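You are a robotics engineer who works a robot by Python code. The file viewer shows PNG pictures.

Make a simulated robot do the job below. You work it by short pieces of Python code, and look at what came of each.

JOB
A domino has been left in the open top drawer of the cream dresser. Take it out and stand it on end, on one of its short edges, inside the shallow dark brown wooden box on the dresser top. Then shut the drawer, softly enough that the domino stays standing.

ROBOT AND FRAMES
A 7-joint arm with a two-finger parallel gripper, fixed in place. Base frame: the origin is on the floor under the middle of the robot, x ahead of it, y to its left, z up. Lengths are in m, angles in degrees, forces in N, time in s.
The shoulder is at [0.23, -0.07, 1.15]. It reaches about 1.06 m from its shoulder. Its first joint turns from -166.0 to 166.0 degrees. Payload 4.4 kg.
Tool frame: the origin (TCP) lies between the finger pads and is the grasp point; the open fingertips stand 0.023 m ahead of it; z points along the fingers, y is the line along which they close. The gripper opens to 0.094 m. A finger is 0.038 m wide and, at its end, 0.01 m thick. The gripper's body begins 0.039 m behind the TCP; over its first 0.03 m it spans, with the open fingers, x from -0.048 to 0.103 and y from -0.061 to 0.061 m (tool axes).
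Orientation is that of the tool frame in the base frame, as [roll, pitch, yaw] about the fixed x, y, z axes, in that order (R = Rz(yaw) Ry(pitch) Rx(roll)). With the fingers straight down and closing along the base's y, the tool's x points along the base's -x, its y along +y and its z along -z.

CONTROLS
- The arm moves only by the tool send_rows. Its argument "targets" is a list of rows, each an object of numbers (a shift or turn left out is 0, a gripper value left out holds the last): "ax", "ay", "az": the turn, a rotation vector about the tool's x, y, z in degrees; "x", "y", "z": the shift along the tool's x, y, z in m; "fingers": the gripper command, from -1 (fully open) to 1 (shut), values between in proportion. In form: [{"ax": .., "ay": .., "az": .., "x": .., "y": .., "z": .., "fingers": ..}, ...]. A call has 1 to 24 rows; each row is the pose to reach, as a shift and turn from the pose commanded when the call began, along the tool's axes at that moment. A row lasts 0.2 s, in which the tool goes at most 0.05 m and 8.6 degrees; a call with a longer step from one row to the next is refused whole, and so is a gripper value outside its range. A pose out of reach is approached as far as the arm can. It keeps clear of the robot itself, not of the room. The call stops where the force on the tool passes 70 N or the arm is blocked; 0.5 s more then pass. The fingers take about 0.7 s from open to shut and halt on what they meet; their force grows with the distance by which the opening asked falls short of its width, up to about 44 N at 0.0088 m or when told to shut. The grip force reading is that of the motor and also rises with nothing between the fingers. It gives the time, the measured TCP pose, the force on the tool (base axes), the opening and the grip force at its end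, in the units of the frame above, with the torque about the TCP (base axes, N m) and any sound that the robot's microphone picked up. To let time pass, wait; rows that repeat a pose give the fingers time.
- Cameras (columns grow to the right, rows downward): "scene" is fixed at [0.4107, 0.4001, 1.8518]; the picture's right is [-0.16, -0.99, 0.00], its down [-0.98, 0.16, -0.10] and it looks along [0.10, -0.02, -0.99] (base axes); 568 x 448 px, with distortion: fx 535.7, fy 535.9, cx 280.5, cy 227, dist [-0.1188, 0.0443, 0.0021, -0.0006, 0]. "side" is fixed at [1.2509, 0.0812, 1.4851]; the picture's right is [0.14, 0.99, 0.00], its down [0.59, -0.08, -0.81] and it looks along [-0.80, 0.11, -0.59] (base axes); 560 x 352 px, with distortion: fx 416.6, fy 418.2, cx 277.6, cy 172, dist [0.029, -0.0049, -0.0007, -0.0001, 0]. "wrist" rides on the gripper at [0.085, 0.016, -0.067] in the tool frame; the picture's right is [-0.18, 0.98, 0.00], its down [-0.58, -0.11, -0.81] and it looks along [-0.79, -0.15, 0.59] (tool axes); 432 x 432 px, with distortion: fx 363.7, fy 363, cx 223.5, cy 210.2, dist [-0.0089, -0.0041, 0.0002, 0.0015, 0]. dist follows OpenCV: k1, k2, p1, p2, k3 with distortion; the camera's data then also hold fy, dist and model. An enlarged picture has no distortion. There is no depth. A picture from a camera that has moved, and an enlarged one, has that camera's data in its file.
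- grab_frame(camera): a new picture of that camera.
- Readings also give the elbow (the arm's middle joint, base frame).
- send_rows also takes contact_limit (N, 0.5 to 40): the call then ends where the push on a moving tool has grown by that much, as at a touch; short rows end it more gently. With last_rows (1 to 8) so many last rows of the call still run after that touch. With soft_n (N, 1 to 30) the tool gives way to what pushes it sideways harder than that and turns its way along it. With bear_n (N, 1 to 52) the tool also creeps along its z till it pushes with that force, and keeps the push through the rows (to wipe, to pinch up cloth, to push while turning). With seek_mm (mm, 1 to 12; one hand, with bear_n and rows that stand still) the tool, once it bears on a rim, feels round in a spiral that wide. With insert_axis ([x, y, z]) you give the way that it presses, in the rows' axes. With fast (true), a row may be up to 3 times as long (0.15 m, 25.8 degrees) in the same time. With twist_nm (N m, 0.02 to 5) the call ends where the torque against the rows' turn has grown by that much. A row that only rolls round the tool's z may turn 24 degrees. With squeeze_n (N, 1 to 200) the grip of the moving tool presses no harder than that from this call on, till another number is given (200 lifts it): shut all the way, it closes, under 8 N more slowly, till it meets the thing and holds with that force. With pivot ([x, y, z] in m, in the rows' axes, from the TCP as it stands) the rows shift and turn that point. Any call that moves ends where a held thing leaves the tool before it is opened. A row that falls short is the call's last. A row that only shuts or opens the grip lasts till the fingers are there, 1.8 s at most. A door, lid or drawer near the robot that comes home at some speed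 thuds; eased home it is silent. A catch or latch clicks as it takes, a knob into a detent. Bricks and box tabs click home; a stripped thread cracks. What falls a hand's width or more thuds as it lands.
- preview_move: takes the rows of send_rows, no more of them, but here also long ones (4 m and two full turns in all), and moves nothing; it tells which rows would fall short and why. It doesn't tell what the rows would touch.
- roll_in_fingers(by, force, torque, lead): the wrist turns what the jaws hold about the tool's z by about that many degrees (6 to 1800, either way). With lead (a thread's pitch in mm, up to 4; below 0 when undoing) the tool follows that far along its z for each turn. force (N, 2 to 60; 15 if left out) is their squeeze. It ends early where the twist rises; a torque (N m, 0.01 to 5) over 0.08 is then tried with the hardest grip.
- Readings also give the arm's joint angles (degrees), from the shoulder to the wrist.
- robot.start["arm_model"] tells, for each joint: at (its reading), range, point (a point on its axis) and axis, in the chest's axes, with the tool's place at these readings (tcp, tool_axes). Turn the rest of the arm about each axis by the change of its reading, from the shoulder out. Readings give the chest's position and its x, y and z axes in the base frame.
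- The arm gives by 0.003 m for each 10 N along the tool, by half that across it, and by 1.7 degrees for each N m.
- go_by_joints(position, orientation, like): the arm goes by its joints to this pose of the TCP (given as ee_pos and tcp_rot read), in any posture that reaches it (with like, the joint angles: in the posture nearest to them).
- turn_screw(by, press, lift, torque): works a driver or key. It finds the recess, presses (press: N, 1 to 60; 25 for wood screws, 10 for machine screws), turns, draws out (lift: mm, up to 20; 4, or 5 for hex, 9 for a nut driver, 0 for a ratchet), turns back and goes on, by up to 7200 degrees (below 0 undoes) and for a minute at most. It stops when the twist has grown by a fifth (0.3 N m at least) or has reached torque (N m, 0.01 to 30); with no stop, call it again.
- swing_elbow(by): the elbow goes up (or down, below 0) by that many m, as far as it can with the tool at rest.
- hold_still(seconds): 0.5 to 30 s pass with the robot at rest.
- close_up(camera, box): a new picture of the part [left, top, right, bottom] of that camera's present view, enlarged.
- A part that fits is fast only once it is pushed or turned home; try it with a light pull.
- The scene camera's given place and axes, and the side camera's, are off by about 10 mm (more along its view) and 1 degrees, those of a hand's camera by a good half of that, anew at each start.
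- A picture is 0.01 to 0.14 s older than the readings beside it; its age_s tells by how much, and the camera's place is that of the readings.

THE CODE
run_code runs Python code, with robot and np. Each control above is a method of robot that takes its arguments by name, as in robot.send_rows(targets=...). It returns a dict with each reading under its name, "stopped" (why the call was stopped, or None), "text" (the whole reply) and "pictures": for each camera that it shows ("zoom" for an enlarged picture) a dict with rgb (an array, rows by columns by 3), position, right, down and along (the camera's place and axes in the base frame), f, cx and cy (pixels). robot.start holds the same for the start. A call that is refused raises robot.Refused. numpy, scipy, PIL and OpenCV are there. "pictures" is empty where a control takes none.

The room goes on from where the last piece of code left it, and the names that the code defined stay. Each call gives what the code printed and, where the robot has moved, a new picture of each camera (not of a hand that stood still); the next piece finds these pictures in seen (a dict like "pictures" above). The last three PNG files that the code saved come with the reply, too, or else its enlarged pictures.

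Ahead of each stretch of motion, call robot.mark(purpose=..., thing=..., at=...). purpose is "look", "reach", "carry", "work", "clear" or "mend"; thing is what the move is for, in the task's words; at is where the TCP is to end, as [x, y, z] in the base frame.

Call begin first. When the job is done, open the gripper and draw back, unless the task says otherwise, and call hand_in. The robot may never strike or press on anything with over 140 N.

Request:
begin()

```text
The code runs in /workdir/runs/start0.
t: 0.0
ee_pos: [0.6139, -0.1668, 1.1827]
tcp_rot: [179.9, 0.0, 180.0]
wrist_force: [0.8, 0.4, 0.4]
ft_torque: [0.0, -0.03, -0.03]
gripper_width: 0.0939
grasp_force: 0.0
joint angles: [14.2, 2.8, 0.0, 130.5, 0.0, 46.7, -14.2]
elbow: [0.2908, -0.0854, 1.6124]
chest position: [0.2301, 0.0007, 1.1504]
chest axes: [[1.0, 0.0004, -0.0011], [-0.0004, 1.0, 0.0004], [0.0011, -0.0004, 1.0]]
at 0 s; pictures: scene, wrist, side
```

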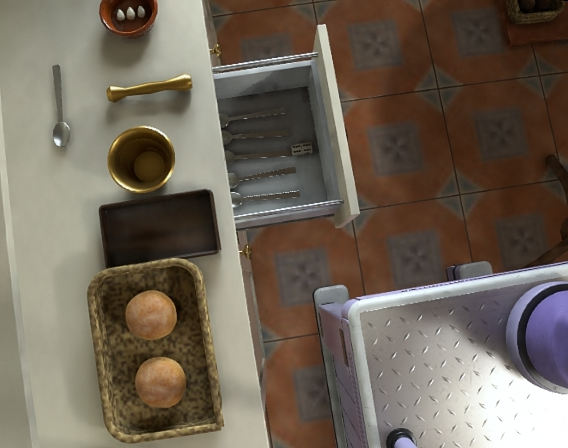

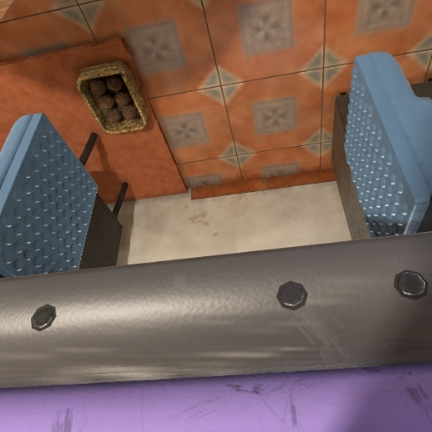

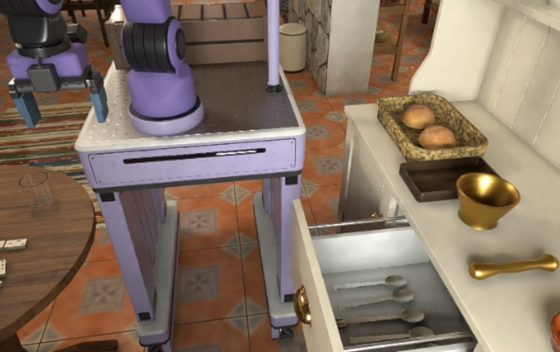

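```python
import numpy as np, cv2
from PIL import Image
print(robot.start.keys())
print(robot.start['arm_model'])
for k,v in robot.start['pictures'].items():
    print(k,{a:b for a,b in v.items() if a!='rgb'})
r=robot.close_up(camera='scene',box=[200,10,400,240]); z1=r['pictures']['zoom']
print({a:b for a,b in z1.items() if a!='rgb'}, z1['rgb'].shape)
r=robot.close_up(camera='scene',box=[265,115,340,185]); z2=r['pictures']['zoom']
r=robot.close_up(camera='side',box=[280,180,480,352]); z3=r['pictures']['zoom']
```

```text
dict_keys(['stopped', 'text', 't', 'ee_pos', 'tcp_rot', 'wrist_force', 'ft_torque', 'gripper_width', 'grasp_force', 'joint angles', 'elbow', 'chest position', 'chest axes', 'pictures', 'arm_model'])
{'at': [14.24, 2.83, 0.02, 130.47, 0.0, 46.7, -14.24], 'range': [[-164.0, 164.0], [-84.0, 118.0], [-147.0, 147.0], [2.0, 147.0], [-164.0, 164.0], [-115.0, 115.0], [-172.0, 172.0]], 'point': [[-0.0011, -0.0696, -0.1594], [-0.0013, -0.0696, 0.0006], [0.0053, -0.0712, 0.1403], [0.0611, -0.0854, 0.4644], [0.1823, -0.1161, 0.4042], [0.381, -0.1664, 0.2116], [0.381, -0.1664, 0.1416]], 'axis': [[0.0011, -0.0004, -1.0], [0.2459, 0.9693, -0.0001], [0.0468, -0.0118, 0.9988], [0.2456, 0.9694, -0.0001], [0.7062, -0.179, -0.685], [0.2456, 0.9694, -0.0001], [0.0011, -0.0004, -1.0]], 'slides': [False, False, False, False, False, False, False], 'tcp': [0.3812, -0.1665, 0.0346], 'tool_axes': [[-1.0, -0.0004, -0.0011], [-0.0004, 1.0, -0.0004], [0.0011, -0.0004, -1.0]]}
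scene {'position': array([0.4107, 0.4001, 1.8518]), 'right': array([-0.1571, -0.9876,  0.    ]), 'down': array([-0.9821,  0.1562, -0.1049]), 'along': array([ 0.1036, -0.0165, -0.9945]), 'f': 535.7, 'cx': 280.5, 'cy': 227.0, 'fy': 535.9, 'dist': array([-0.1188,  0.0443,  0.0021, -0.0006,  0.    ]), 'model': 'radial', 'age_s': 0.065}
wrist {'position': array([ 0.5297, -0.1497,  1.249 ]), 'right': array([ 1.825e-01,  9.833e-01, -9.000e-04]), 'down': array([ 0.5823, -0.1074,  0.8058]), 'along': array([ 0.7922, -0.1475, -0.5921]), 'f': 363.7, 'cx': 223.5, 'cy': 210.2, 'fy': 363.0, 'dist': array([-0.0089, -0.0041,  0.0002,  0.0015,  0.    ]), 'model': 'radial', 'age_s': 0.031}
side {'position': array([1.2509, 0.0812, 1.4851]), 'right': array([0.137 , 0.9906, 0.    ]), 'down': array([ 0.5877, -0.0813, -0.805 ]), 'along': array([-0.7974,  0.1103, -0.5933]), 'f': 416.6, 'cx': 277.6, 'cy': 172.0, 'fy': 418.2, 'dist': array([ 0.029 , -0.0049, -0.0007, -0.0001,  0.    ]), 'model': 'radial', 'age_s': 0.071}
{'position': array([0.4107, 0.4001, 1.8518]), 'right': array([-0.1571, -0.9876,  0.    ]), 'down': array([-0.9821,  0.1562, -0.1049]), 'along': array([ 0.1036, -0.0165, -0.9945]), 'f': 1013.5, 'cx': 245.6, 'cy': 422.0, 'age_s': 0.065} (447, 568, 3)
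at 0 s; pictures: 002_zoom.png, 003_zoom.png, 004_zoom.png
```

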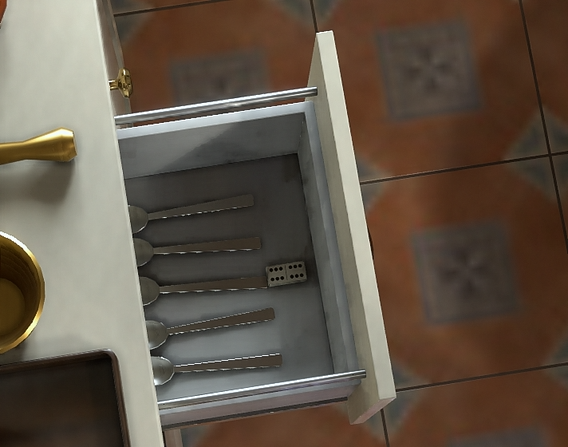

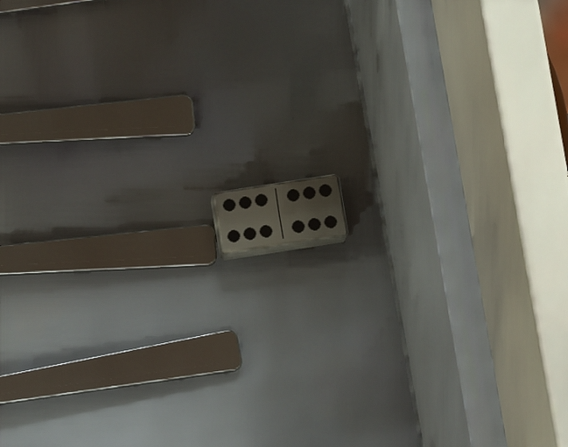

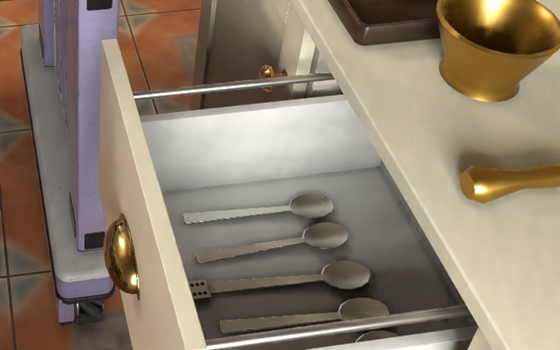

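```python
def ray(p,u,v):
    K=np.array([[p['f'],0,p['cx']],[0,p.get('fy',p['f']),p['cy']],[0,0,1]])
    d=p.get('dist',np.zeros(5))
    xy=cv2.undistortPoints(np.array([[[u,v]]],float),K,np.array(d,float))[0,0]
    w=xy[0]*np.array(p['right'])+xy[1]*np.array(p['down'])+np.array(p['along'])
    return np.array(p['position'],float),w/np.linalg.norm(w)
def tri(*obs):
    A=np.zeros((3,3));b=np.zeros(3);R=[]
    for p,u,v in obs:
        o,d=ray(p,u,v);M=np.eye(3)-np.outer(d,d);A+=M;b+=M@o;R.append((o,M))
    x=np.linalg.solve(A,b)
    return x.round(4),[round(float(np.linalg.norm(M@(x-o))),4) for o,M in R]
def atz(p,u,v,z):
    o,d=ray(p,u,v);return (o+d*(z-o[2])/d[2]).round(4)
def proj(p,X):
    X=np.array(X,float)-p['position']
    c=np.array([X@p['right'],X@p['down'],X@p['along']])
    K=np.array([[p['f'],0,p['cx']],[0,p.get('fy',p['f']),p['cy']],[0,0,1]])
    return cv2.projectPoints(c[None],np.zeros(3),np.zeros(3),K,np.array(p.get('dist',np.zeros(5)),float))[0][0,0]
def zoom(cam,box):
    return robot.close_up(camera=cam,box=box)['pictures']['zoom']
def save(p,name,s=2):
    im=Image.fromarray(p['rgb']); im=im.resize((im.width*s,im.height*s),Image.LANCZOS); im.save(name)
z4=zoom('side',[320,300,380,340])
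z5=zoom('side',[385,135,525,235])
z6=zoom('scene',[85,160,245,285])
```

```text
at 0 s; pictures: 005_zoom.png, 006_zoom.png, 007_zoom.png
```

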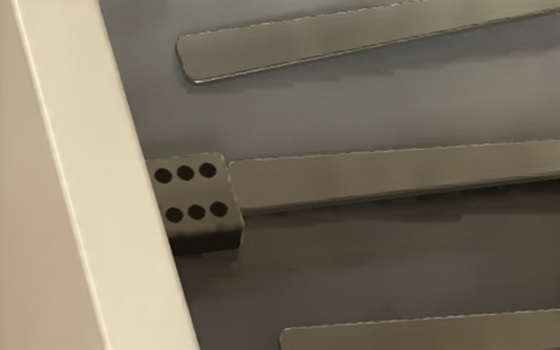

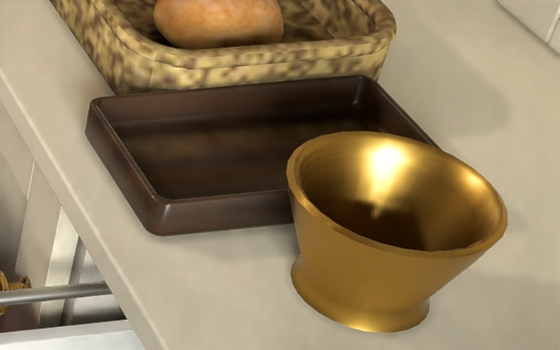

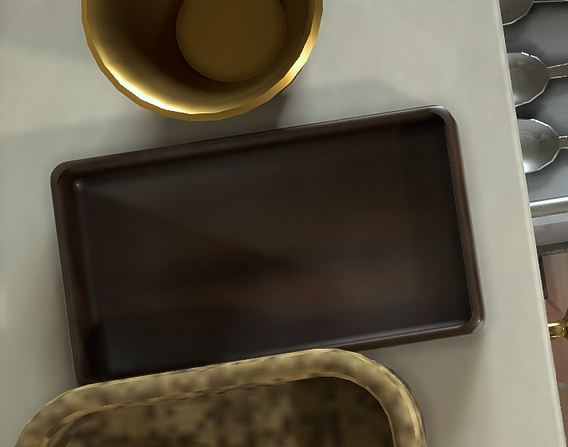

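```python
print('pip',tri((z2,230,205),(z4,218,209)))
print('pip',tri((z2,234,236),(z4,207,170)))
print('pip',tri((z2,266,231),(z4,163,176)))
print('spoon end', tri((z2,240,368),(z4,178,38)))
print('box corner +x,-y', tri((z6,452,110),(z5,155,203)))
print('box corner -x,-y', tri((z6,483,330),(z5,91,99)))
print('drawer front top -x, inner', tri((z1,379,400),(z3,115,40)))
print('drawer front top -x, outer', tri((z1,395,397),(z3,102,41)))
print('rail -x at front', tri((z1,364,374),(z3,134,96)))
print('rail +x at front', tri((z1,316,91),(z3,207,344)))
S=robot.start['pictures']['scene'];D=robot.start['pictures']['side']
save(S,'s.png');save(D,'d.png')
z7=zoom('side',[330,0,560,150]); save(z7,'z7.png')
```

```text
pip (array([0.7143, 0.3131, 0.6389]), [0.0068, 0.0068])
pip (array([0.7026, 0.3134, 0.6388]), [0.0069, 0.0069])
pip (array([0.7027, 0.3015, 0.6387]), [0.0069, 0.0069])
spoon end (array([0.6556, 0.3186, 0.6301]), [0.0069, 0.0069])
box corner +x,-y (array([0.5924, 0.4901, 0.9058]), [0.0059, 0.0059])
box corner -x,-y (array([0.4785, 0.4917, 0.9053]), [0.005, 0.005])
drawer front top -x, inner (array([0.514 , 0.2414, 0.8486]), [0.0074, 0.0074])
drawer front top -x, outer (array([0.5146, 0.2256, 0.8494]), [0.007, 0.007])
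rail -x at front (array([0.5512, 0.2513, 0.796 ]), [0.0002, 0.0002])
rail +x at front (array([0.8635, 0.2518, 0.8008]), [0.0007, 0.0007])
at 0 s; pictures: s.png, d.png, z7.png
```

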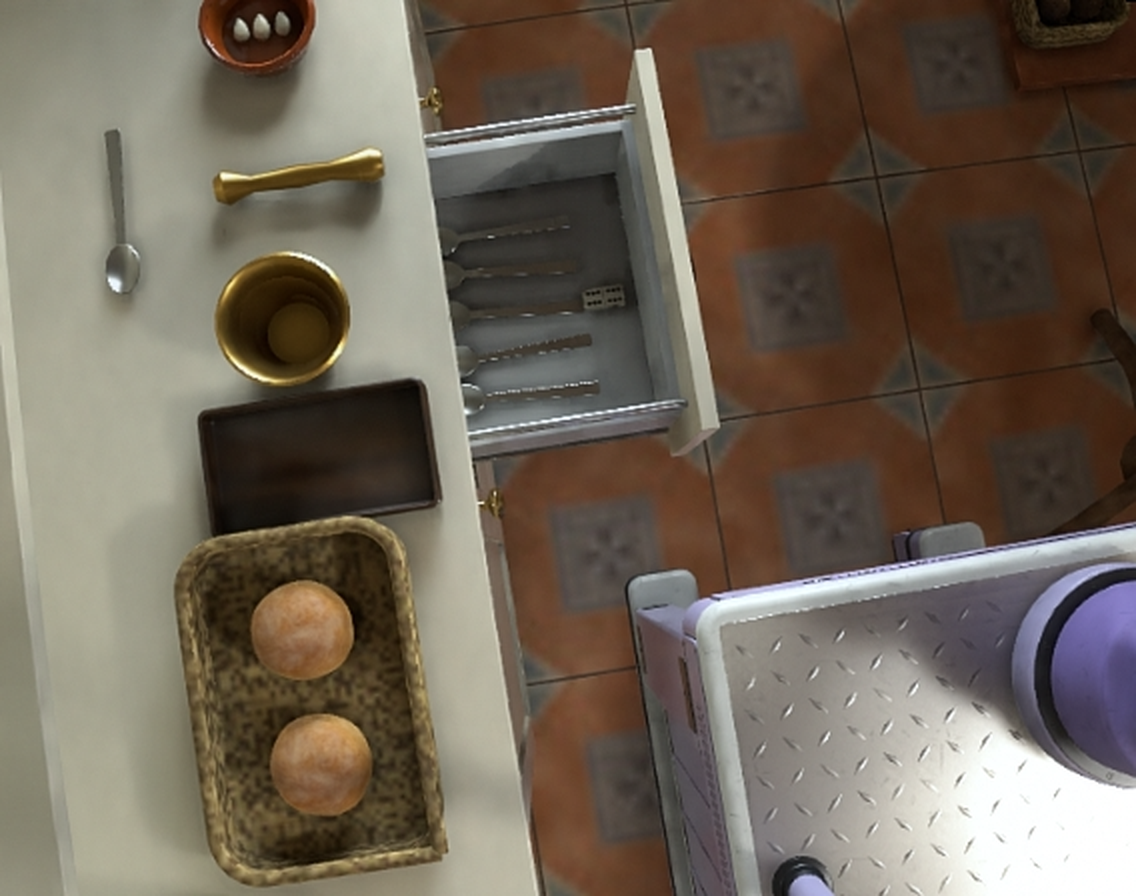

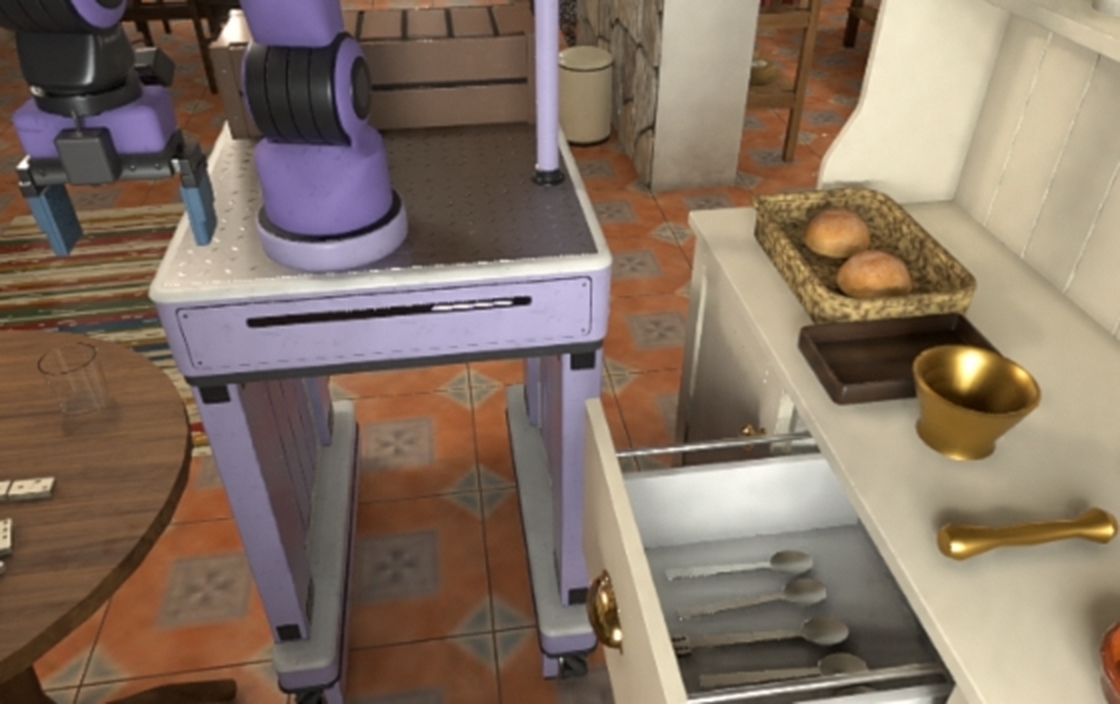

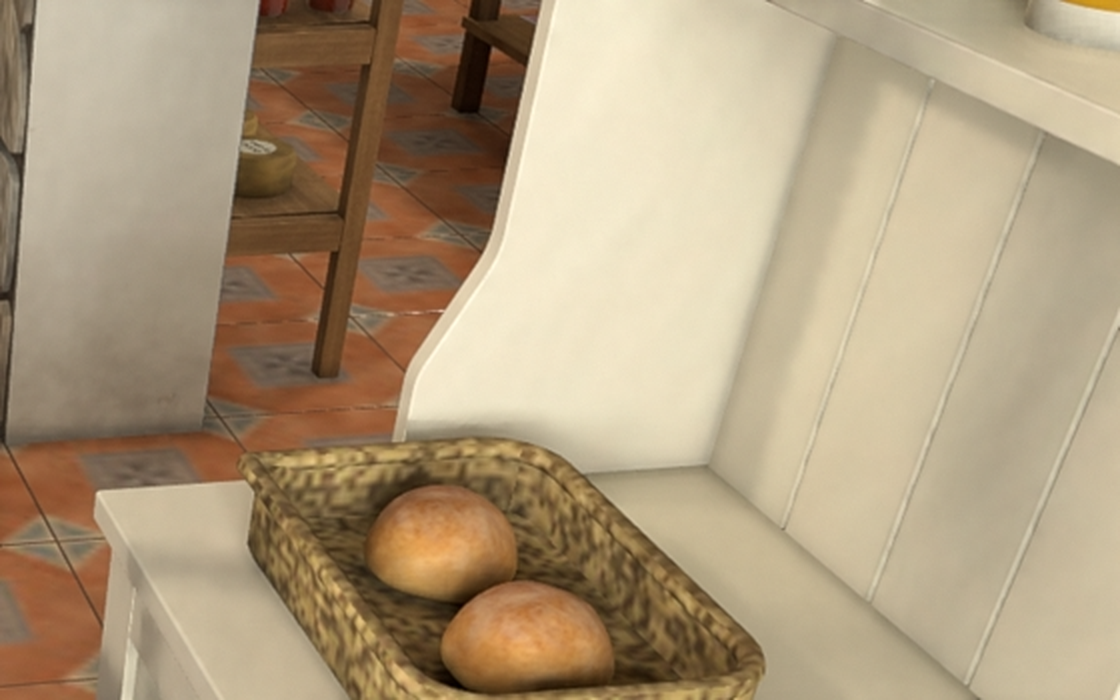

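```python
W=robot.grab_frame(camera='wrist')['pictures']['wrist']; save(W,'w.png')
z8=zoom('side',[0,0,130,135]); save(z8,'z8.png')
z9=zoom('side',[0,60,115,132]); save(z9,'z9.png')
```

```text
at 0 s; pictures: w.png, z8.png, z9.png
```

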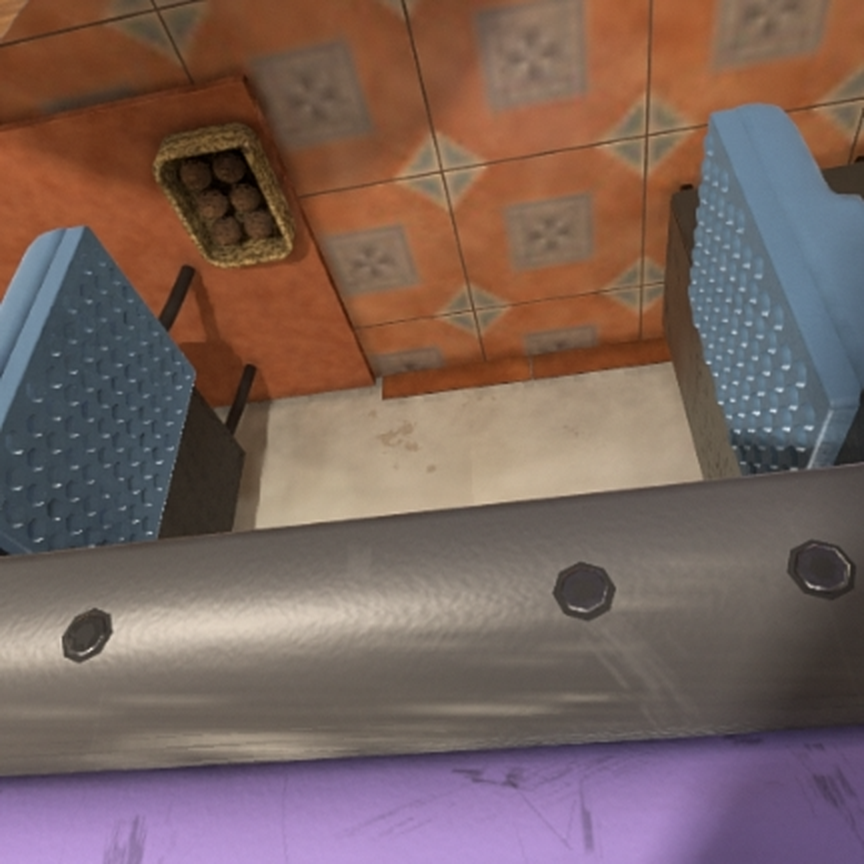

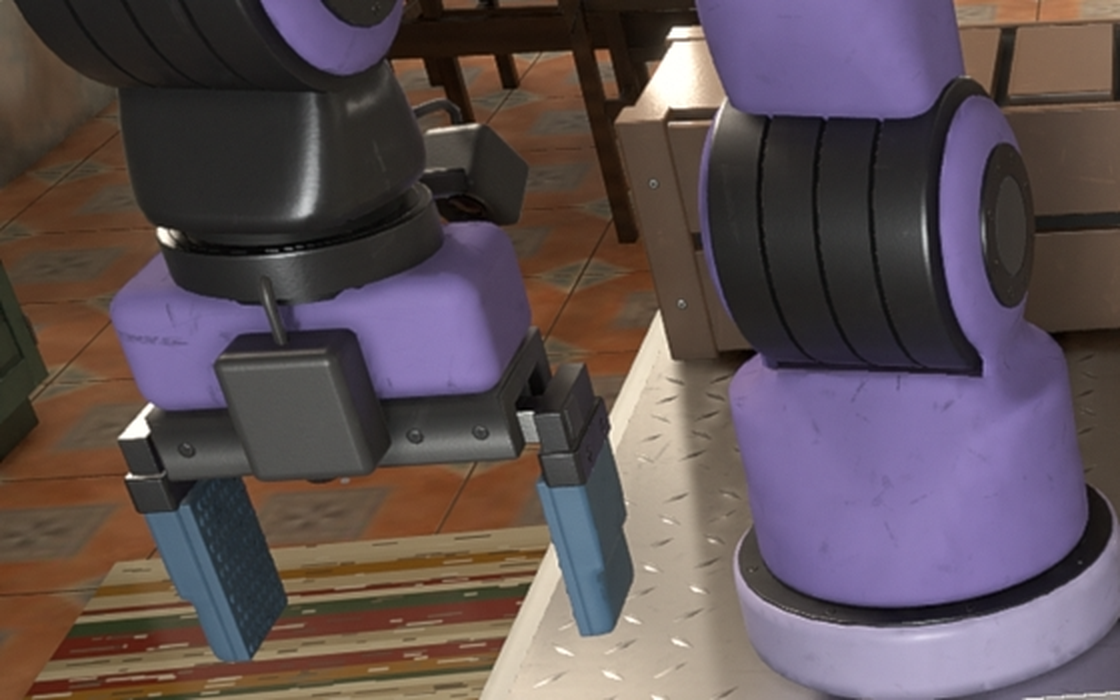

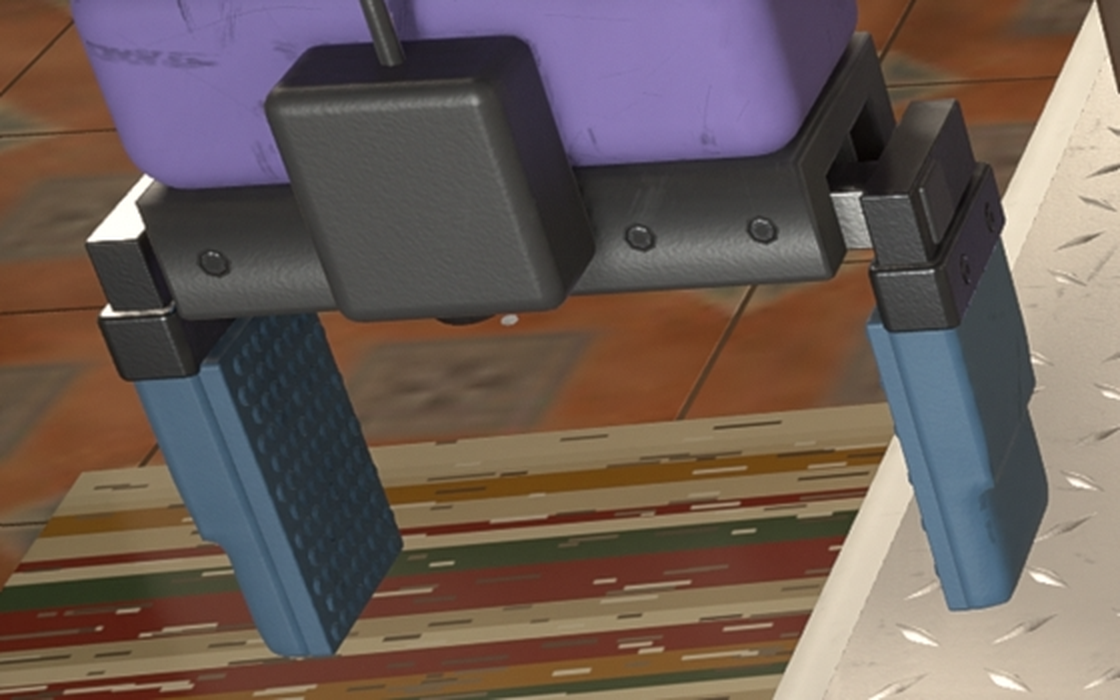

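```python
from scipy.spatial.transform import Rotation as Rot, Slerp
def Rof(r): return Rot.from_euler('xyz',r['tcp_rot'],degrees=True).as_matrix()
P0=np.array(robot.start['ee_pos']);R0=Rof(robot.start)
def toolplane(p,u,v,P,R,ax,val):
    o,d=ray(p,u,v);o=R.T@(o-P);d=R.T@d
    return (o+d*(val-o[ax])/d[ax]).round(4)
for (u,v,y) in [(86,226,-.047),(195,376,-.047),(160,537,-.047),(711,118,.047),(688,290,.047),(830,408,.047)]:
    print(toolplane(W,u/2,v/2,P0,R0,1,y))
for X in [(-.019,-.047,.023),(.019,-.047,.023),(-.019,.047,.023)]:
    print(proj(z9,P0+R0@np.array(X))*2)
# dresser
print('edge',atz(S,202,0,.875),atz(S,235,225,.875),atz(S,267,440,.875))
print('box',[atz(z6,u,v,.905) for u,v in [(455,105),(487,333),(50,165)]])
print('box bottom', [atz(z5,155,235,z) for z in (.87,.875,.88)])
print('front',atz(z1,316,33,.849),atz(z1,333,31,.849),atz(z1,379,400,.849),atz(z1,395,397,.849))
print('domino',[atz(z2,u,v,.639) for u,v in [(211,193),(340,173),(347,236),(218,254)]])
print('inner wall', atz(z2,400,280,.63), atz(z2,450,280,.76), atz(z2,485,280,.76))
print('glass',atz(D,40,200,.75),'table edge',atz(D,95,225,.75),atz(D,60,290,.75))
```

```text
[ 0.027  -0.047   0.0186]
[-0.0078 -0.047   0.0188]
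[-0.01   -0.047  -0.0129]
[0.0117 0.047  0.0432]
[-0.0293  0.047   0.0457]
[ 0.0137  0.047  -0.0176]
[341.02852942 602.12376694]
[414.16430497 490.36335907]
[949.11529215 561.84306841]
edge [0.9812 0.4658 0.875 ] [0.5292 0.4658 0.875 ] [0.1385 0.4677 0.875 ]
box [array([0.5975, 0.4937, 0.905 ]), array([0.4787, 0.4945, 0.905 ]), array([0.5992, 0.7035, 0.905 ])]
box bottom [array([0.5814, 0.4958, 0.87  ]), array([0.5869, 0.4925, 0.875 ]), array([0.5923, 0.4891, 0.88  ])]
front [0.9042 0.2477 0.849 ] [0.9036 0.2299 0.849 ] [0.5161 0.2486 0.849 ] [0.5165 0.2323 0.849 ]
domino [array([0.7222, 0.3256, 0.639 ]), array([0.7222, 0.2777, 0.639 ]), array([0.6985, 0.279 , 0.639 ]), array([0.6993, 0.3267, 0.639 ])]
inner wall [0.6812 0.2615 0.63  ] [0.6499 0.26   0.76  ] [0.6481 0.2486 0.76  ]
glass [ 0.3013 -0.4359  0.75  ] table edge [ 0.4226 -0.2697  0.75  ] [ 0.6188 -0.3006  0.75  ]
at 0 s; pictures: none, as the robot has not moved
```

```python
from scipy.interpolate import CubicSpline, PchipInterpolator
state={'P':P0.copy(),'R':R0.copy(),'last':robot.start}
def Rt(t,yaw=0):  # t: tilt of the fingers from straight down toward +y; camera on +y / upper side
    Rd=np.array([[0,1,0],[1,0,0],[0,0,-1.]])
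    return Rot.from_euler('z',yaw,degrees=True).as_matrix()@Rot.from_euler('x',t,degrees=True).as_matrix()@Rd
def row(P,R,f=None):
    d=state['R'].T@(np.array(P)-state['P']);a=Rot.from_matrix(state['R'].T@R).as_rotvec(degrees=True)
    o=dict(x=float(d[0]),y=float(d[1]),z=float(d[2]),ax=float(a[0]),ay=float(a[1]),az=float(a[2]))
    if f is not None:o['fingers']=float(f)
    return o
def fw(w): return 1-2*w/0.094
def send(poses,**k):
    r=robot.send_rows(targets=[row(*p) for p in poses],**k)
    state['last']=r
    if r['stopped'] is None:
        state['P']=np.array(poses[-1][0],float);state['R']=poses[-1][1]
    else:
        state['P']=np.array(r['ee_pos']);state['R']=Rof(r)
    print(r['text']);return r
def ease(n,a=0.25):
    t=(np.arange(n)+.5)/n;v=np.minimum(1,np.minimum(t,1-t)/a);return np.cumsum(v)/v.sum()
def line(P,R,n,f=None,a=.25):
    sl=Slerp([0,1],Rot.from_matrix([state['R'],R]))
    return [(state['P']+(np.array(P)-state['P'])*s,sl(min(s,1)).as_matrix(),f) for s in ease(n,a)]
def bez(ctrl,R,n,f=None,a=.25,r0=0,r1=1):
    from math import comb
    C=np.array([state['P']]+[np.array(c) for c in ctrl]);m=len(C)-1
    t=np.linspace(0,1,400);B=sum(comb(m,i)*((1-t)**(m-i)*t**i)[:,None]*C[i] for i in range(m+1))
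    L=np.r_[0,np.cumsum(np.linalg.norm(np.diff(B,axis=0),axis=1))];L/=L[-1]
    sl=Slerp([0,1],Rot.from_matrix([state['R'],R]))
    return [(np.array([np.interp(s,L,B[:,j]) for j in range(3)]),sl(np.clip((s-r0)/(r1-r0),0,1)).as_matrix(),f) for s in ease(n,a)]
seq=[([.71,.325,.95],Rt(0)),([.71,.33,.655],Rt(0)),([.71,.325,.93],Rt(0)),([.62,.42,1.02],Rt(45)),([.537,.51,1.0],Rt(90)),([.537,.51,.935],Rt(90)),([.537,.42,.97],Rt(90)),([.70,.17,.92],Rt(55)),([.70,.18,.83],Rt(55)),([.70,.44,.83],Rt(55))]
r=robot.preview_move(targets=[row(*p) for p in seq]);print(r['text'])
wl=zoom('wrist',[0,100,120,220]);wr=zoom('wrist',[310,40,432,162])
```

```text
every row is in reach
at 0 s; pictures: scene, wrist, side, 013_zoom.png, 014_zoom.png
```

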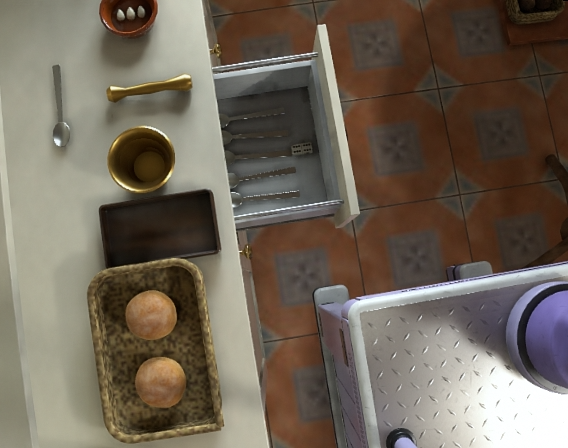

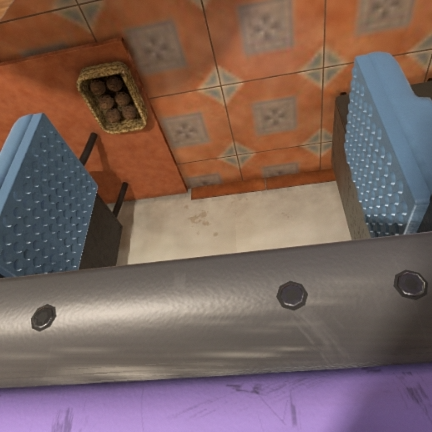

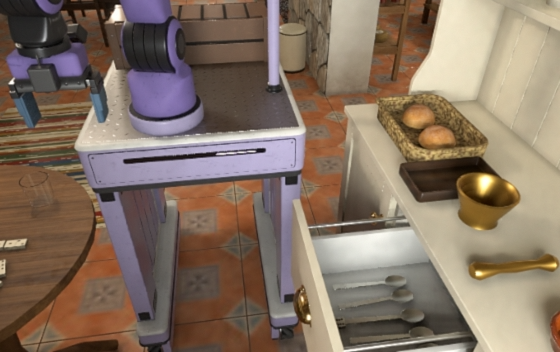

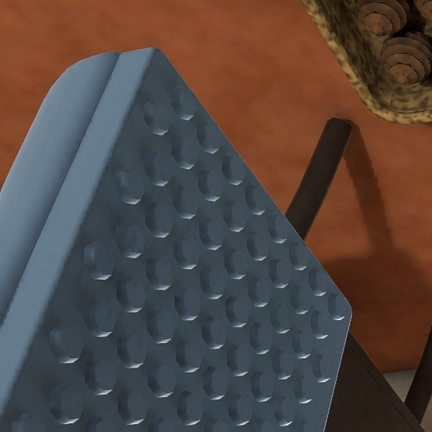

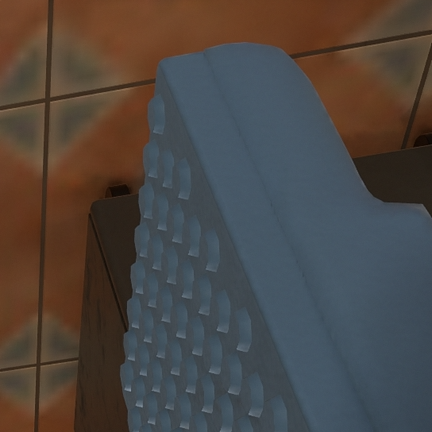

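```python
robot.mark(purpose='reach',thing='domino',at=[.71,.33,.655])
r=send(bez([[.69,.08,1.18],[.71,.32,1.12],[.71,.32,.90]],Rt(0),20,fw(.046),r1=.9))
pics={'a':r}
za=zoom('side',[270,110,450,280]);save(za,'za.png')
```

```text
t: 5.0
ee_pos: [0.7092, 0.3189, 0.8999]
tcp_rot: [-179.8, -0.1, 90.2]
wrist_force: [0.5, 0.2, 0.1]
ft_torque: [0.0, -0.01, -0.01]
gripper_width: 0.0463
grasp_force: 0.1
joint angles: [-39.7, 49.4, -0.8, 102.1, 1.5, 28.5, 127.7]
elbow: [0.5245, 0.1718, 1.4218]
joints allow a turn about the tool's z of: [90.0, -350.0]
chest position: [0.2317, 0.0004, 1.1495]
chest axes: [[1.0, 0.0, -0.0014], [0.0, 1.0, -0.0005], [0.0014, 0.0005, 1.0]]
at 5 s; pictures: scene, wrist, side, za.png
```

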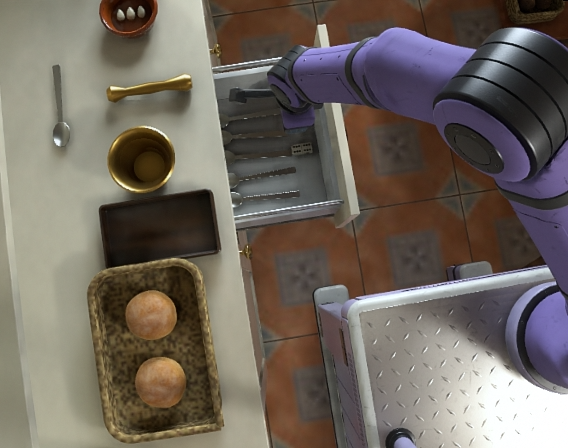

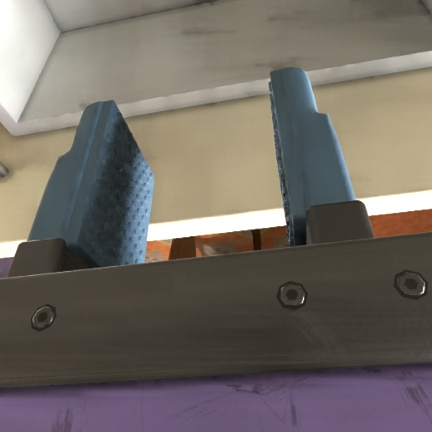

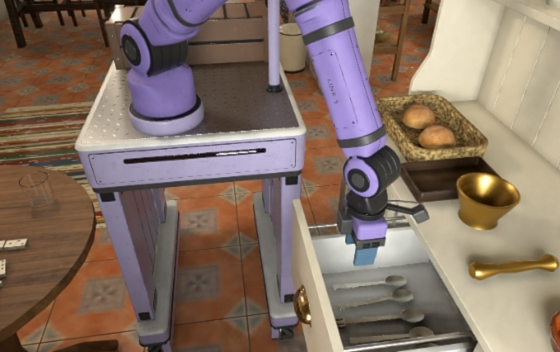

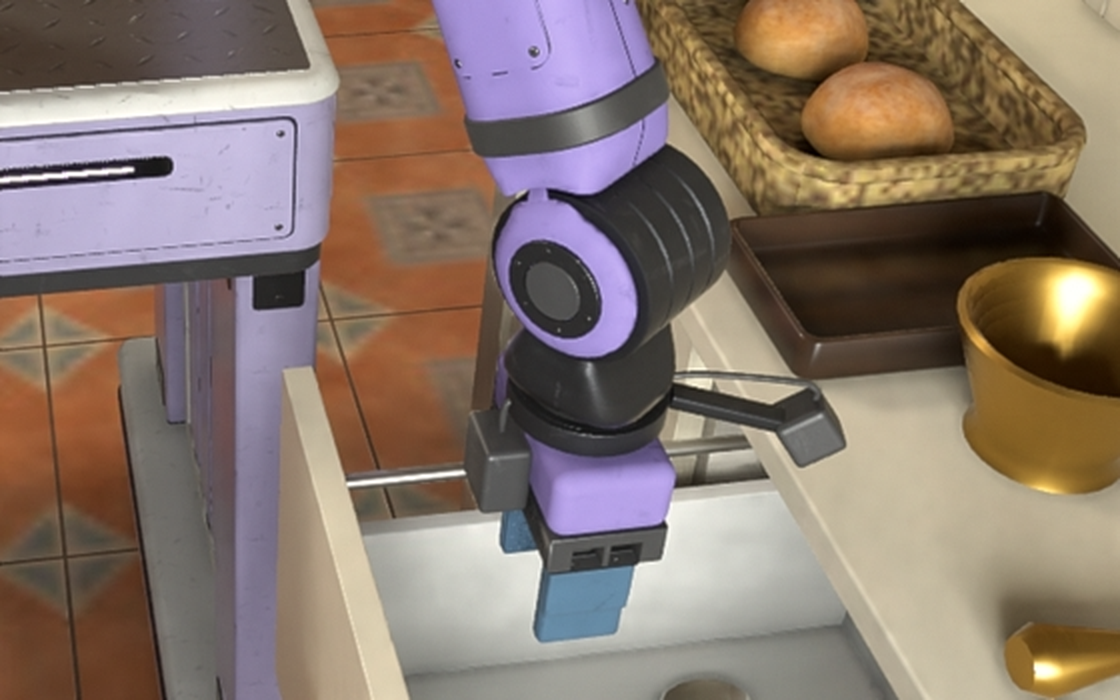

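```python
Pa=np.array(r['ee_pos']);Ra=Rof(r)
print('tip corners',toolplane(za,535/2,641/2,Pa,Ra,1,.033),toolplane(za,618/2,634/2,Pa,Ra,1,.033))
print('cam',toolplane(za,846/2,443/2,Pa,Ra,1,.016),'box',toolplane(za,480/2,513/2,Pa,Ra,1,.016))
zs=zoom('scene',[200,40,340,170]);save(zs,'zs.png')
print(proj(zs,Pa+Ra@np.array([.085,.016,-.067]))*2, proj(zs,Pa+Ra@np.array([0,0,-.177]))*2)
Wa=r['pictures']['wrist'];save(Wa,'w.png')
zf=zoom('side',[340,230,400,270]);save(zf,'zf.png')
```

```text
tip corners [-0.0213  0.033   0.0286] [0.0186 0.033  0.0303]
cam [ 0.1169  0.016  -0.0612] box [-0.0491  0.016  -0.0411]
[430.70322237 429.04390998] [789.06123671 269.81437329]
Traceback (most recent call last):
  File "code8", line 7, in <module>
    Wa=r['pictures']['wrist'];save(Wa,'w.png')
       ~~~~~~~~~~~~~^^^^^^^^^
KeyError: 'wrist'
at 5 s; pictures: zs.png
```

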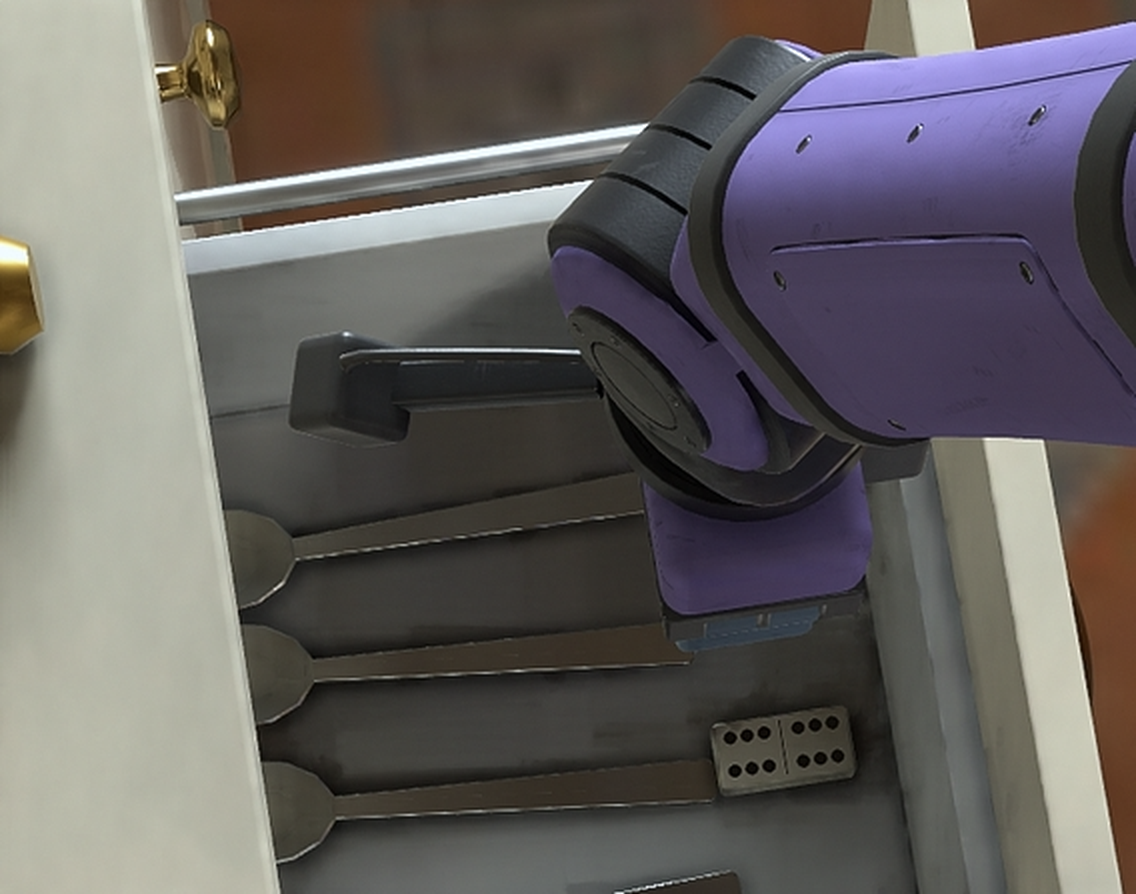

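```python
Wa=seen['wrist'] if 'wrist' in seen else robot.grab_frame(camera='wrist')['pictures']['wrist']
print('finger tip by scene',atz(zs,340,326,.877),'true',Pa+Ra@np.array([.019,-.033,.023]))
r=send(bez([[.71,.32,.78],[.71,.32,.74],[.71,.325,.70]],Rt(0),10))
Pb=np.array(r['ee_pos']);Rb=Rof(r)
Wb=robot.grab_frame(camera='wrist')['pictures']['wrist'];save(Wb,'w.png')
zb=zoom('side',[320,270,420,340]);save(zb,'zb.png')
```

```text
finger tip by scene [0.6829 0.3453 0.877 ] true [0.67605366 0.33782433 0.87704853]
t: 7.5
ee_pos: [0.7088, 0.322, 0.6991]
tcp_rot: [-179.8, -0.1, 90.2]
wrist_force: [1.1, -0.3, 0.3]
ft_torque: [0.0, 0.01, 0.01]
gripper_width: 0.0463
grasp_force: 0.1
joint angles: [-39.8, 71.2, -0.5, 91.4, 1.8, 17.3, 127.7]
elbow: [0.5784, 0.2211, 1.2609]
joints allow a turn about the tool's z of: [90.0, -350.0]
chest position: [0.2318, 0.0005, 1.1495]
chest axes: [[1.0, 0.0, -0.0014], [0.0, 1.0, -0.0005], [0.0014, 0.0005, 1.0]]
at 7 s; pictures: scene, wrist, side, w.png, zb.png
```

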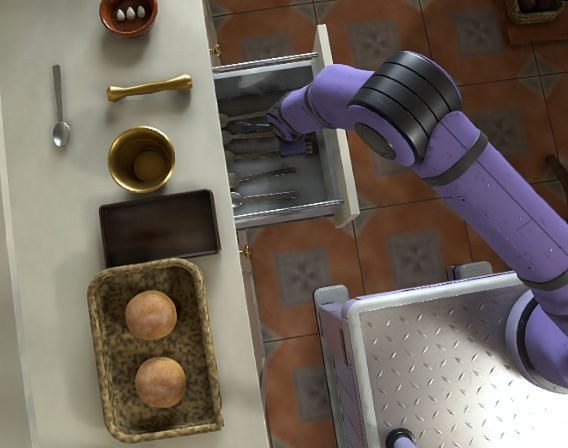

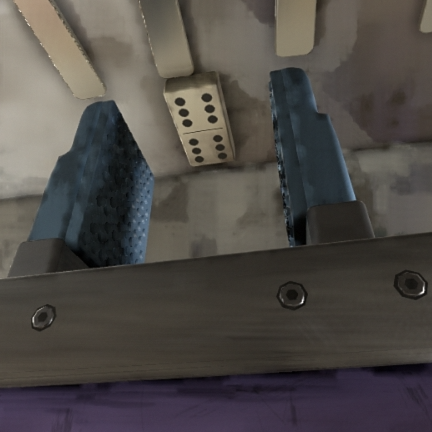

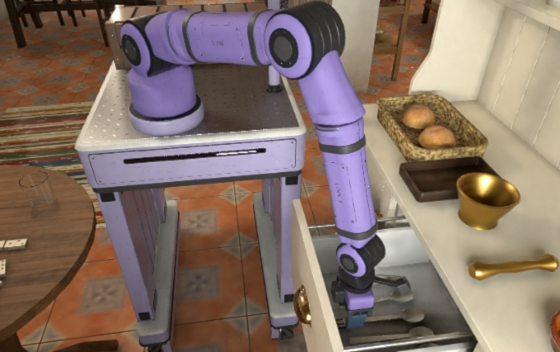

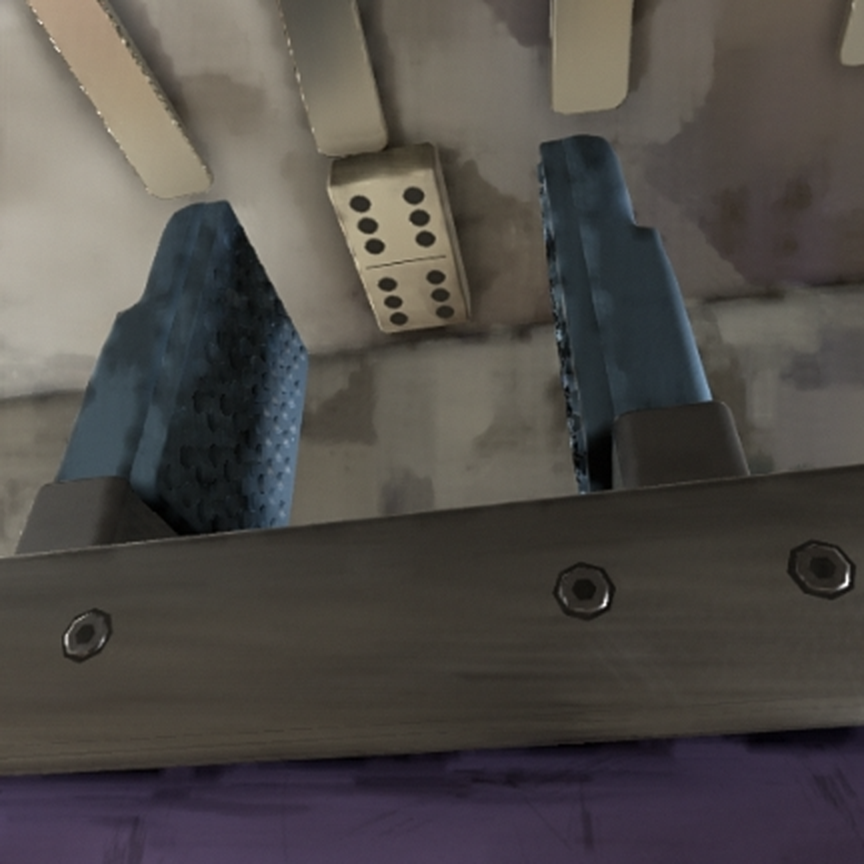

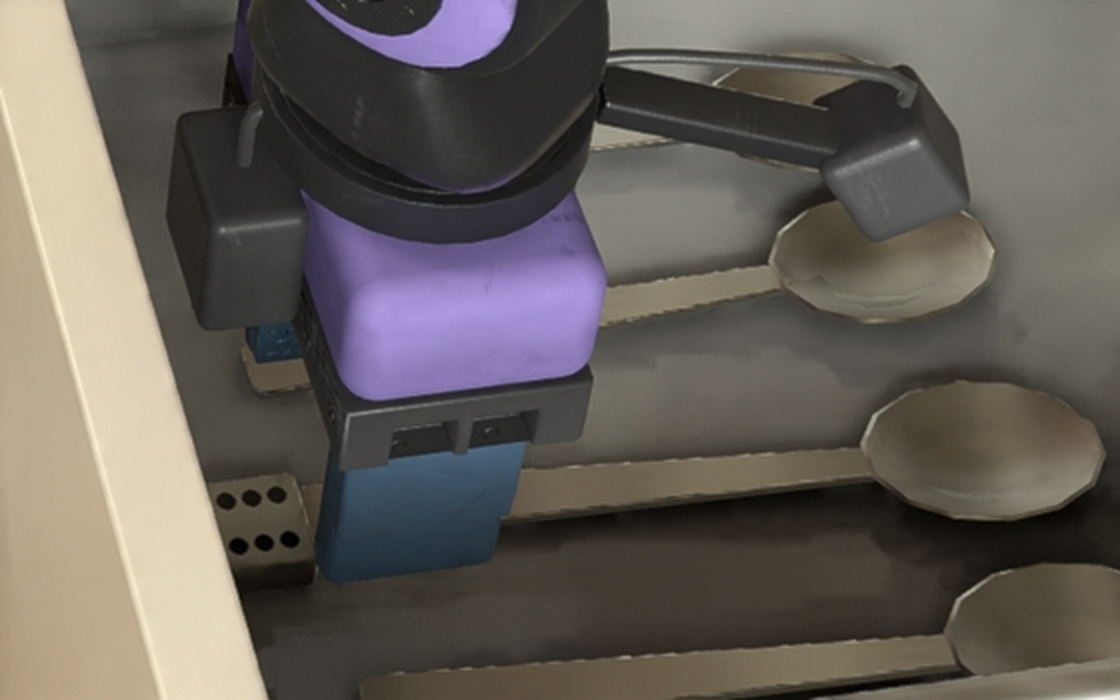

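```python
from scipy.optimize import least_squares
def adj(p,cam,x,pose=None):
    i={'scene':0,'side':6,'wrist':12}[cam];t=x[i:i+3];w=x[i+3:i+6]
    A=np.array([p['right'],p['down'],p['along']]).T
    A2=A@Rot.from_rotvec(w).as_matrix()
    q=dict(p);q['position']=np.array(p['position'])+A@t;q['right'],q['down'],q['along']=A2.T
    return q
# finger-corner observations: (pic,cam,P,R,sx,y,u,v)
FO=[(wl,'wrist',P0,R0,1,-.047,159,47),(wl,'wrist',P0,R0,-1,-.047,352,308),(wr,'wrist',P0,R0,1,.047,157,64),
 (Wb,'wrist',Pb,Rb,1,-.0232,228/2,200/2),(Wb,'wrist',Pb,Rb,-1,-.0232,308/2,351/2),(Wb,'wrist',Pb,Rb,1,.0232,540/2,143/2),
 (z9,'side',P0,R0,-1,-.047,334/2,656/2),(z9,'side',P0,R0,1,-.047,403/2,547/2),(z9,'side',P0,R0,-1,.047,948/2,611/2),
 (za,'side',Pa,Ra,-1,.032,535/2,642/2),(za,'side',Pa,Ra,1,.032,618/2,634/2),
 (zb,'side',Pb,Rb,-1,.032,322/2,584/2),(zb,'side',Pb,Rb,1,.032,493/2,564/2),
 (zs,'scene',Pa,Ra,1,-.032,679/2,653/2),(zs,'scene',Pa,Ra,-1,-.032,814/2,633/2)]
PO={'p1':[(z2,'scene',230,205),(z4,'side',218,209),(Wb,'wrist',413/2,195/2)],
 'p2':[(z2,'scene',234,236),(z4,'side',207,170),(Wb,'wrist',360/2,203.5/2)],
 'p3':[(z2,'scene',266,231),(z4,'side',163,176),(Wb,'wrist',374.5/2,246/2)],
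 'p4':[(z2,'scene',325,190),(Wb,'wrist',445/2,311.5/2)],
 'p5':[(z2,'scene',330,222),(Wb,'wrist',399/2,318.5/2)],
 'sp':[(z2,'scene',240,369),(z4,'side',177,37),(Wb,'wrist',152/2,200/2)],
 'b1':[(z6,'scene',452,110),(z5,'side',155,203)],
 'b2':[(z6,'scene',483,330),(z5,'side',91,99)],
 'f1':[(z1,'scene',379,400),(za,'side',313/2,367/2)],
 'f2':[(z1,'scene',395,397),(za,'side',283/2,369/2)]}
def solve():
    keys=list(PO);X0=np.concatenate([tri(*[(p,u,v) for p,c,u,v in PO[k]])[0] for k in keys])
    def res(x):
        o=list(x[0:3]/[.008,.008,.015])+list(x[3:6]/.012)+list(x[6:9]/[.008,.008,.015])+list(x[9:12]/.012)+list(x[12:15]/[.005,.005,.009])+list(x[15:18]/.008)+[(x[18]-.018)/.002]
        for p,c,P,R,sx,y,u,v in FO:
            X=P+R@np.array([sx*x[18],y,.023]);q=adj(p,c,x);d=np.linalg.norm(X-q['position'])
            o+=list((proj(q,X)-[u,v])/p['f']*d/(.0004 if c=='wrist' else .0012))
        for j,k in enumerate(keys):
            X=x[19+3*j:22+3*j]
            for p,c,u,v in PO[k]:
                q=adj(p,c,x);d=np.linalg.norm(X-q['position'])
                o+=list((proj(q,X)-[u,v])/p['f']*d/(.0004 if k[0]=='p' else .0015))
        return np.array(o)
    s=least_squares(res,np.r_[np.zeros(18),.018,X0],x_scale=.01)
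    C=np.linalg.inv(s.jac.T@s.jac);sd=np.sqrt(np.diag(C))
    print(s.cost,s.x[:19].round(4))
    for j,k in enumerate(keys):print(k,s.x[19+3*j:22+3*j].round(4),sd[19+3*j:22+3*j].round(4))
    return s.x
cal=solve()
wz=zoom('wrist',[140,55,260,175]);save(wz,'wz.png')
```

```text
30.508593238898595 [-0.0036 -0.0089 -0.0141 -0.0157  0.0123 -0.0005 -0.0004 -0.0036 -0.0025
  0.0044  0.0031  0.0058  0.006   0.004   0.0015 -0.0068 -0.0021  0.0102
  0.0183]
p1 [0.7056 0.3092 0.6396] [0.0004 0.0006 0.0009]
p2 [0.6939 0.3095 0.6397] [0.0005 0.0006 0.001 ]
p3 [0.6939 0.2975 0.6397] [0.0005 0.0006 0.0009]
p4 [0.7057 0.2735 0.6397] [0.0005 0.0008 0.0011]
p5 [0.6937 0.2736 0.6398] [0.0005 0.0008 0.0011]
sp [0.6461 0.3145 0.632 ] [0.0011 0.0011 0.002 ]
b1 [0.5875 0.4889 0.9095] [0.0019 0.0017 0.0023]
b2 [0.4727 0.4911 0.9094] [0.0023 0.002  0.0026]
f1 [0.507  0.24   0.8559] [0.0019 0.0015 0.0024]
f2 [0.5072 0.2231 0.8565] [0.002  0.0015 0.0024]
at 7 s; pictures: wz.png
```

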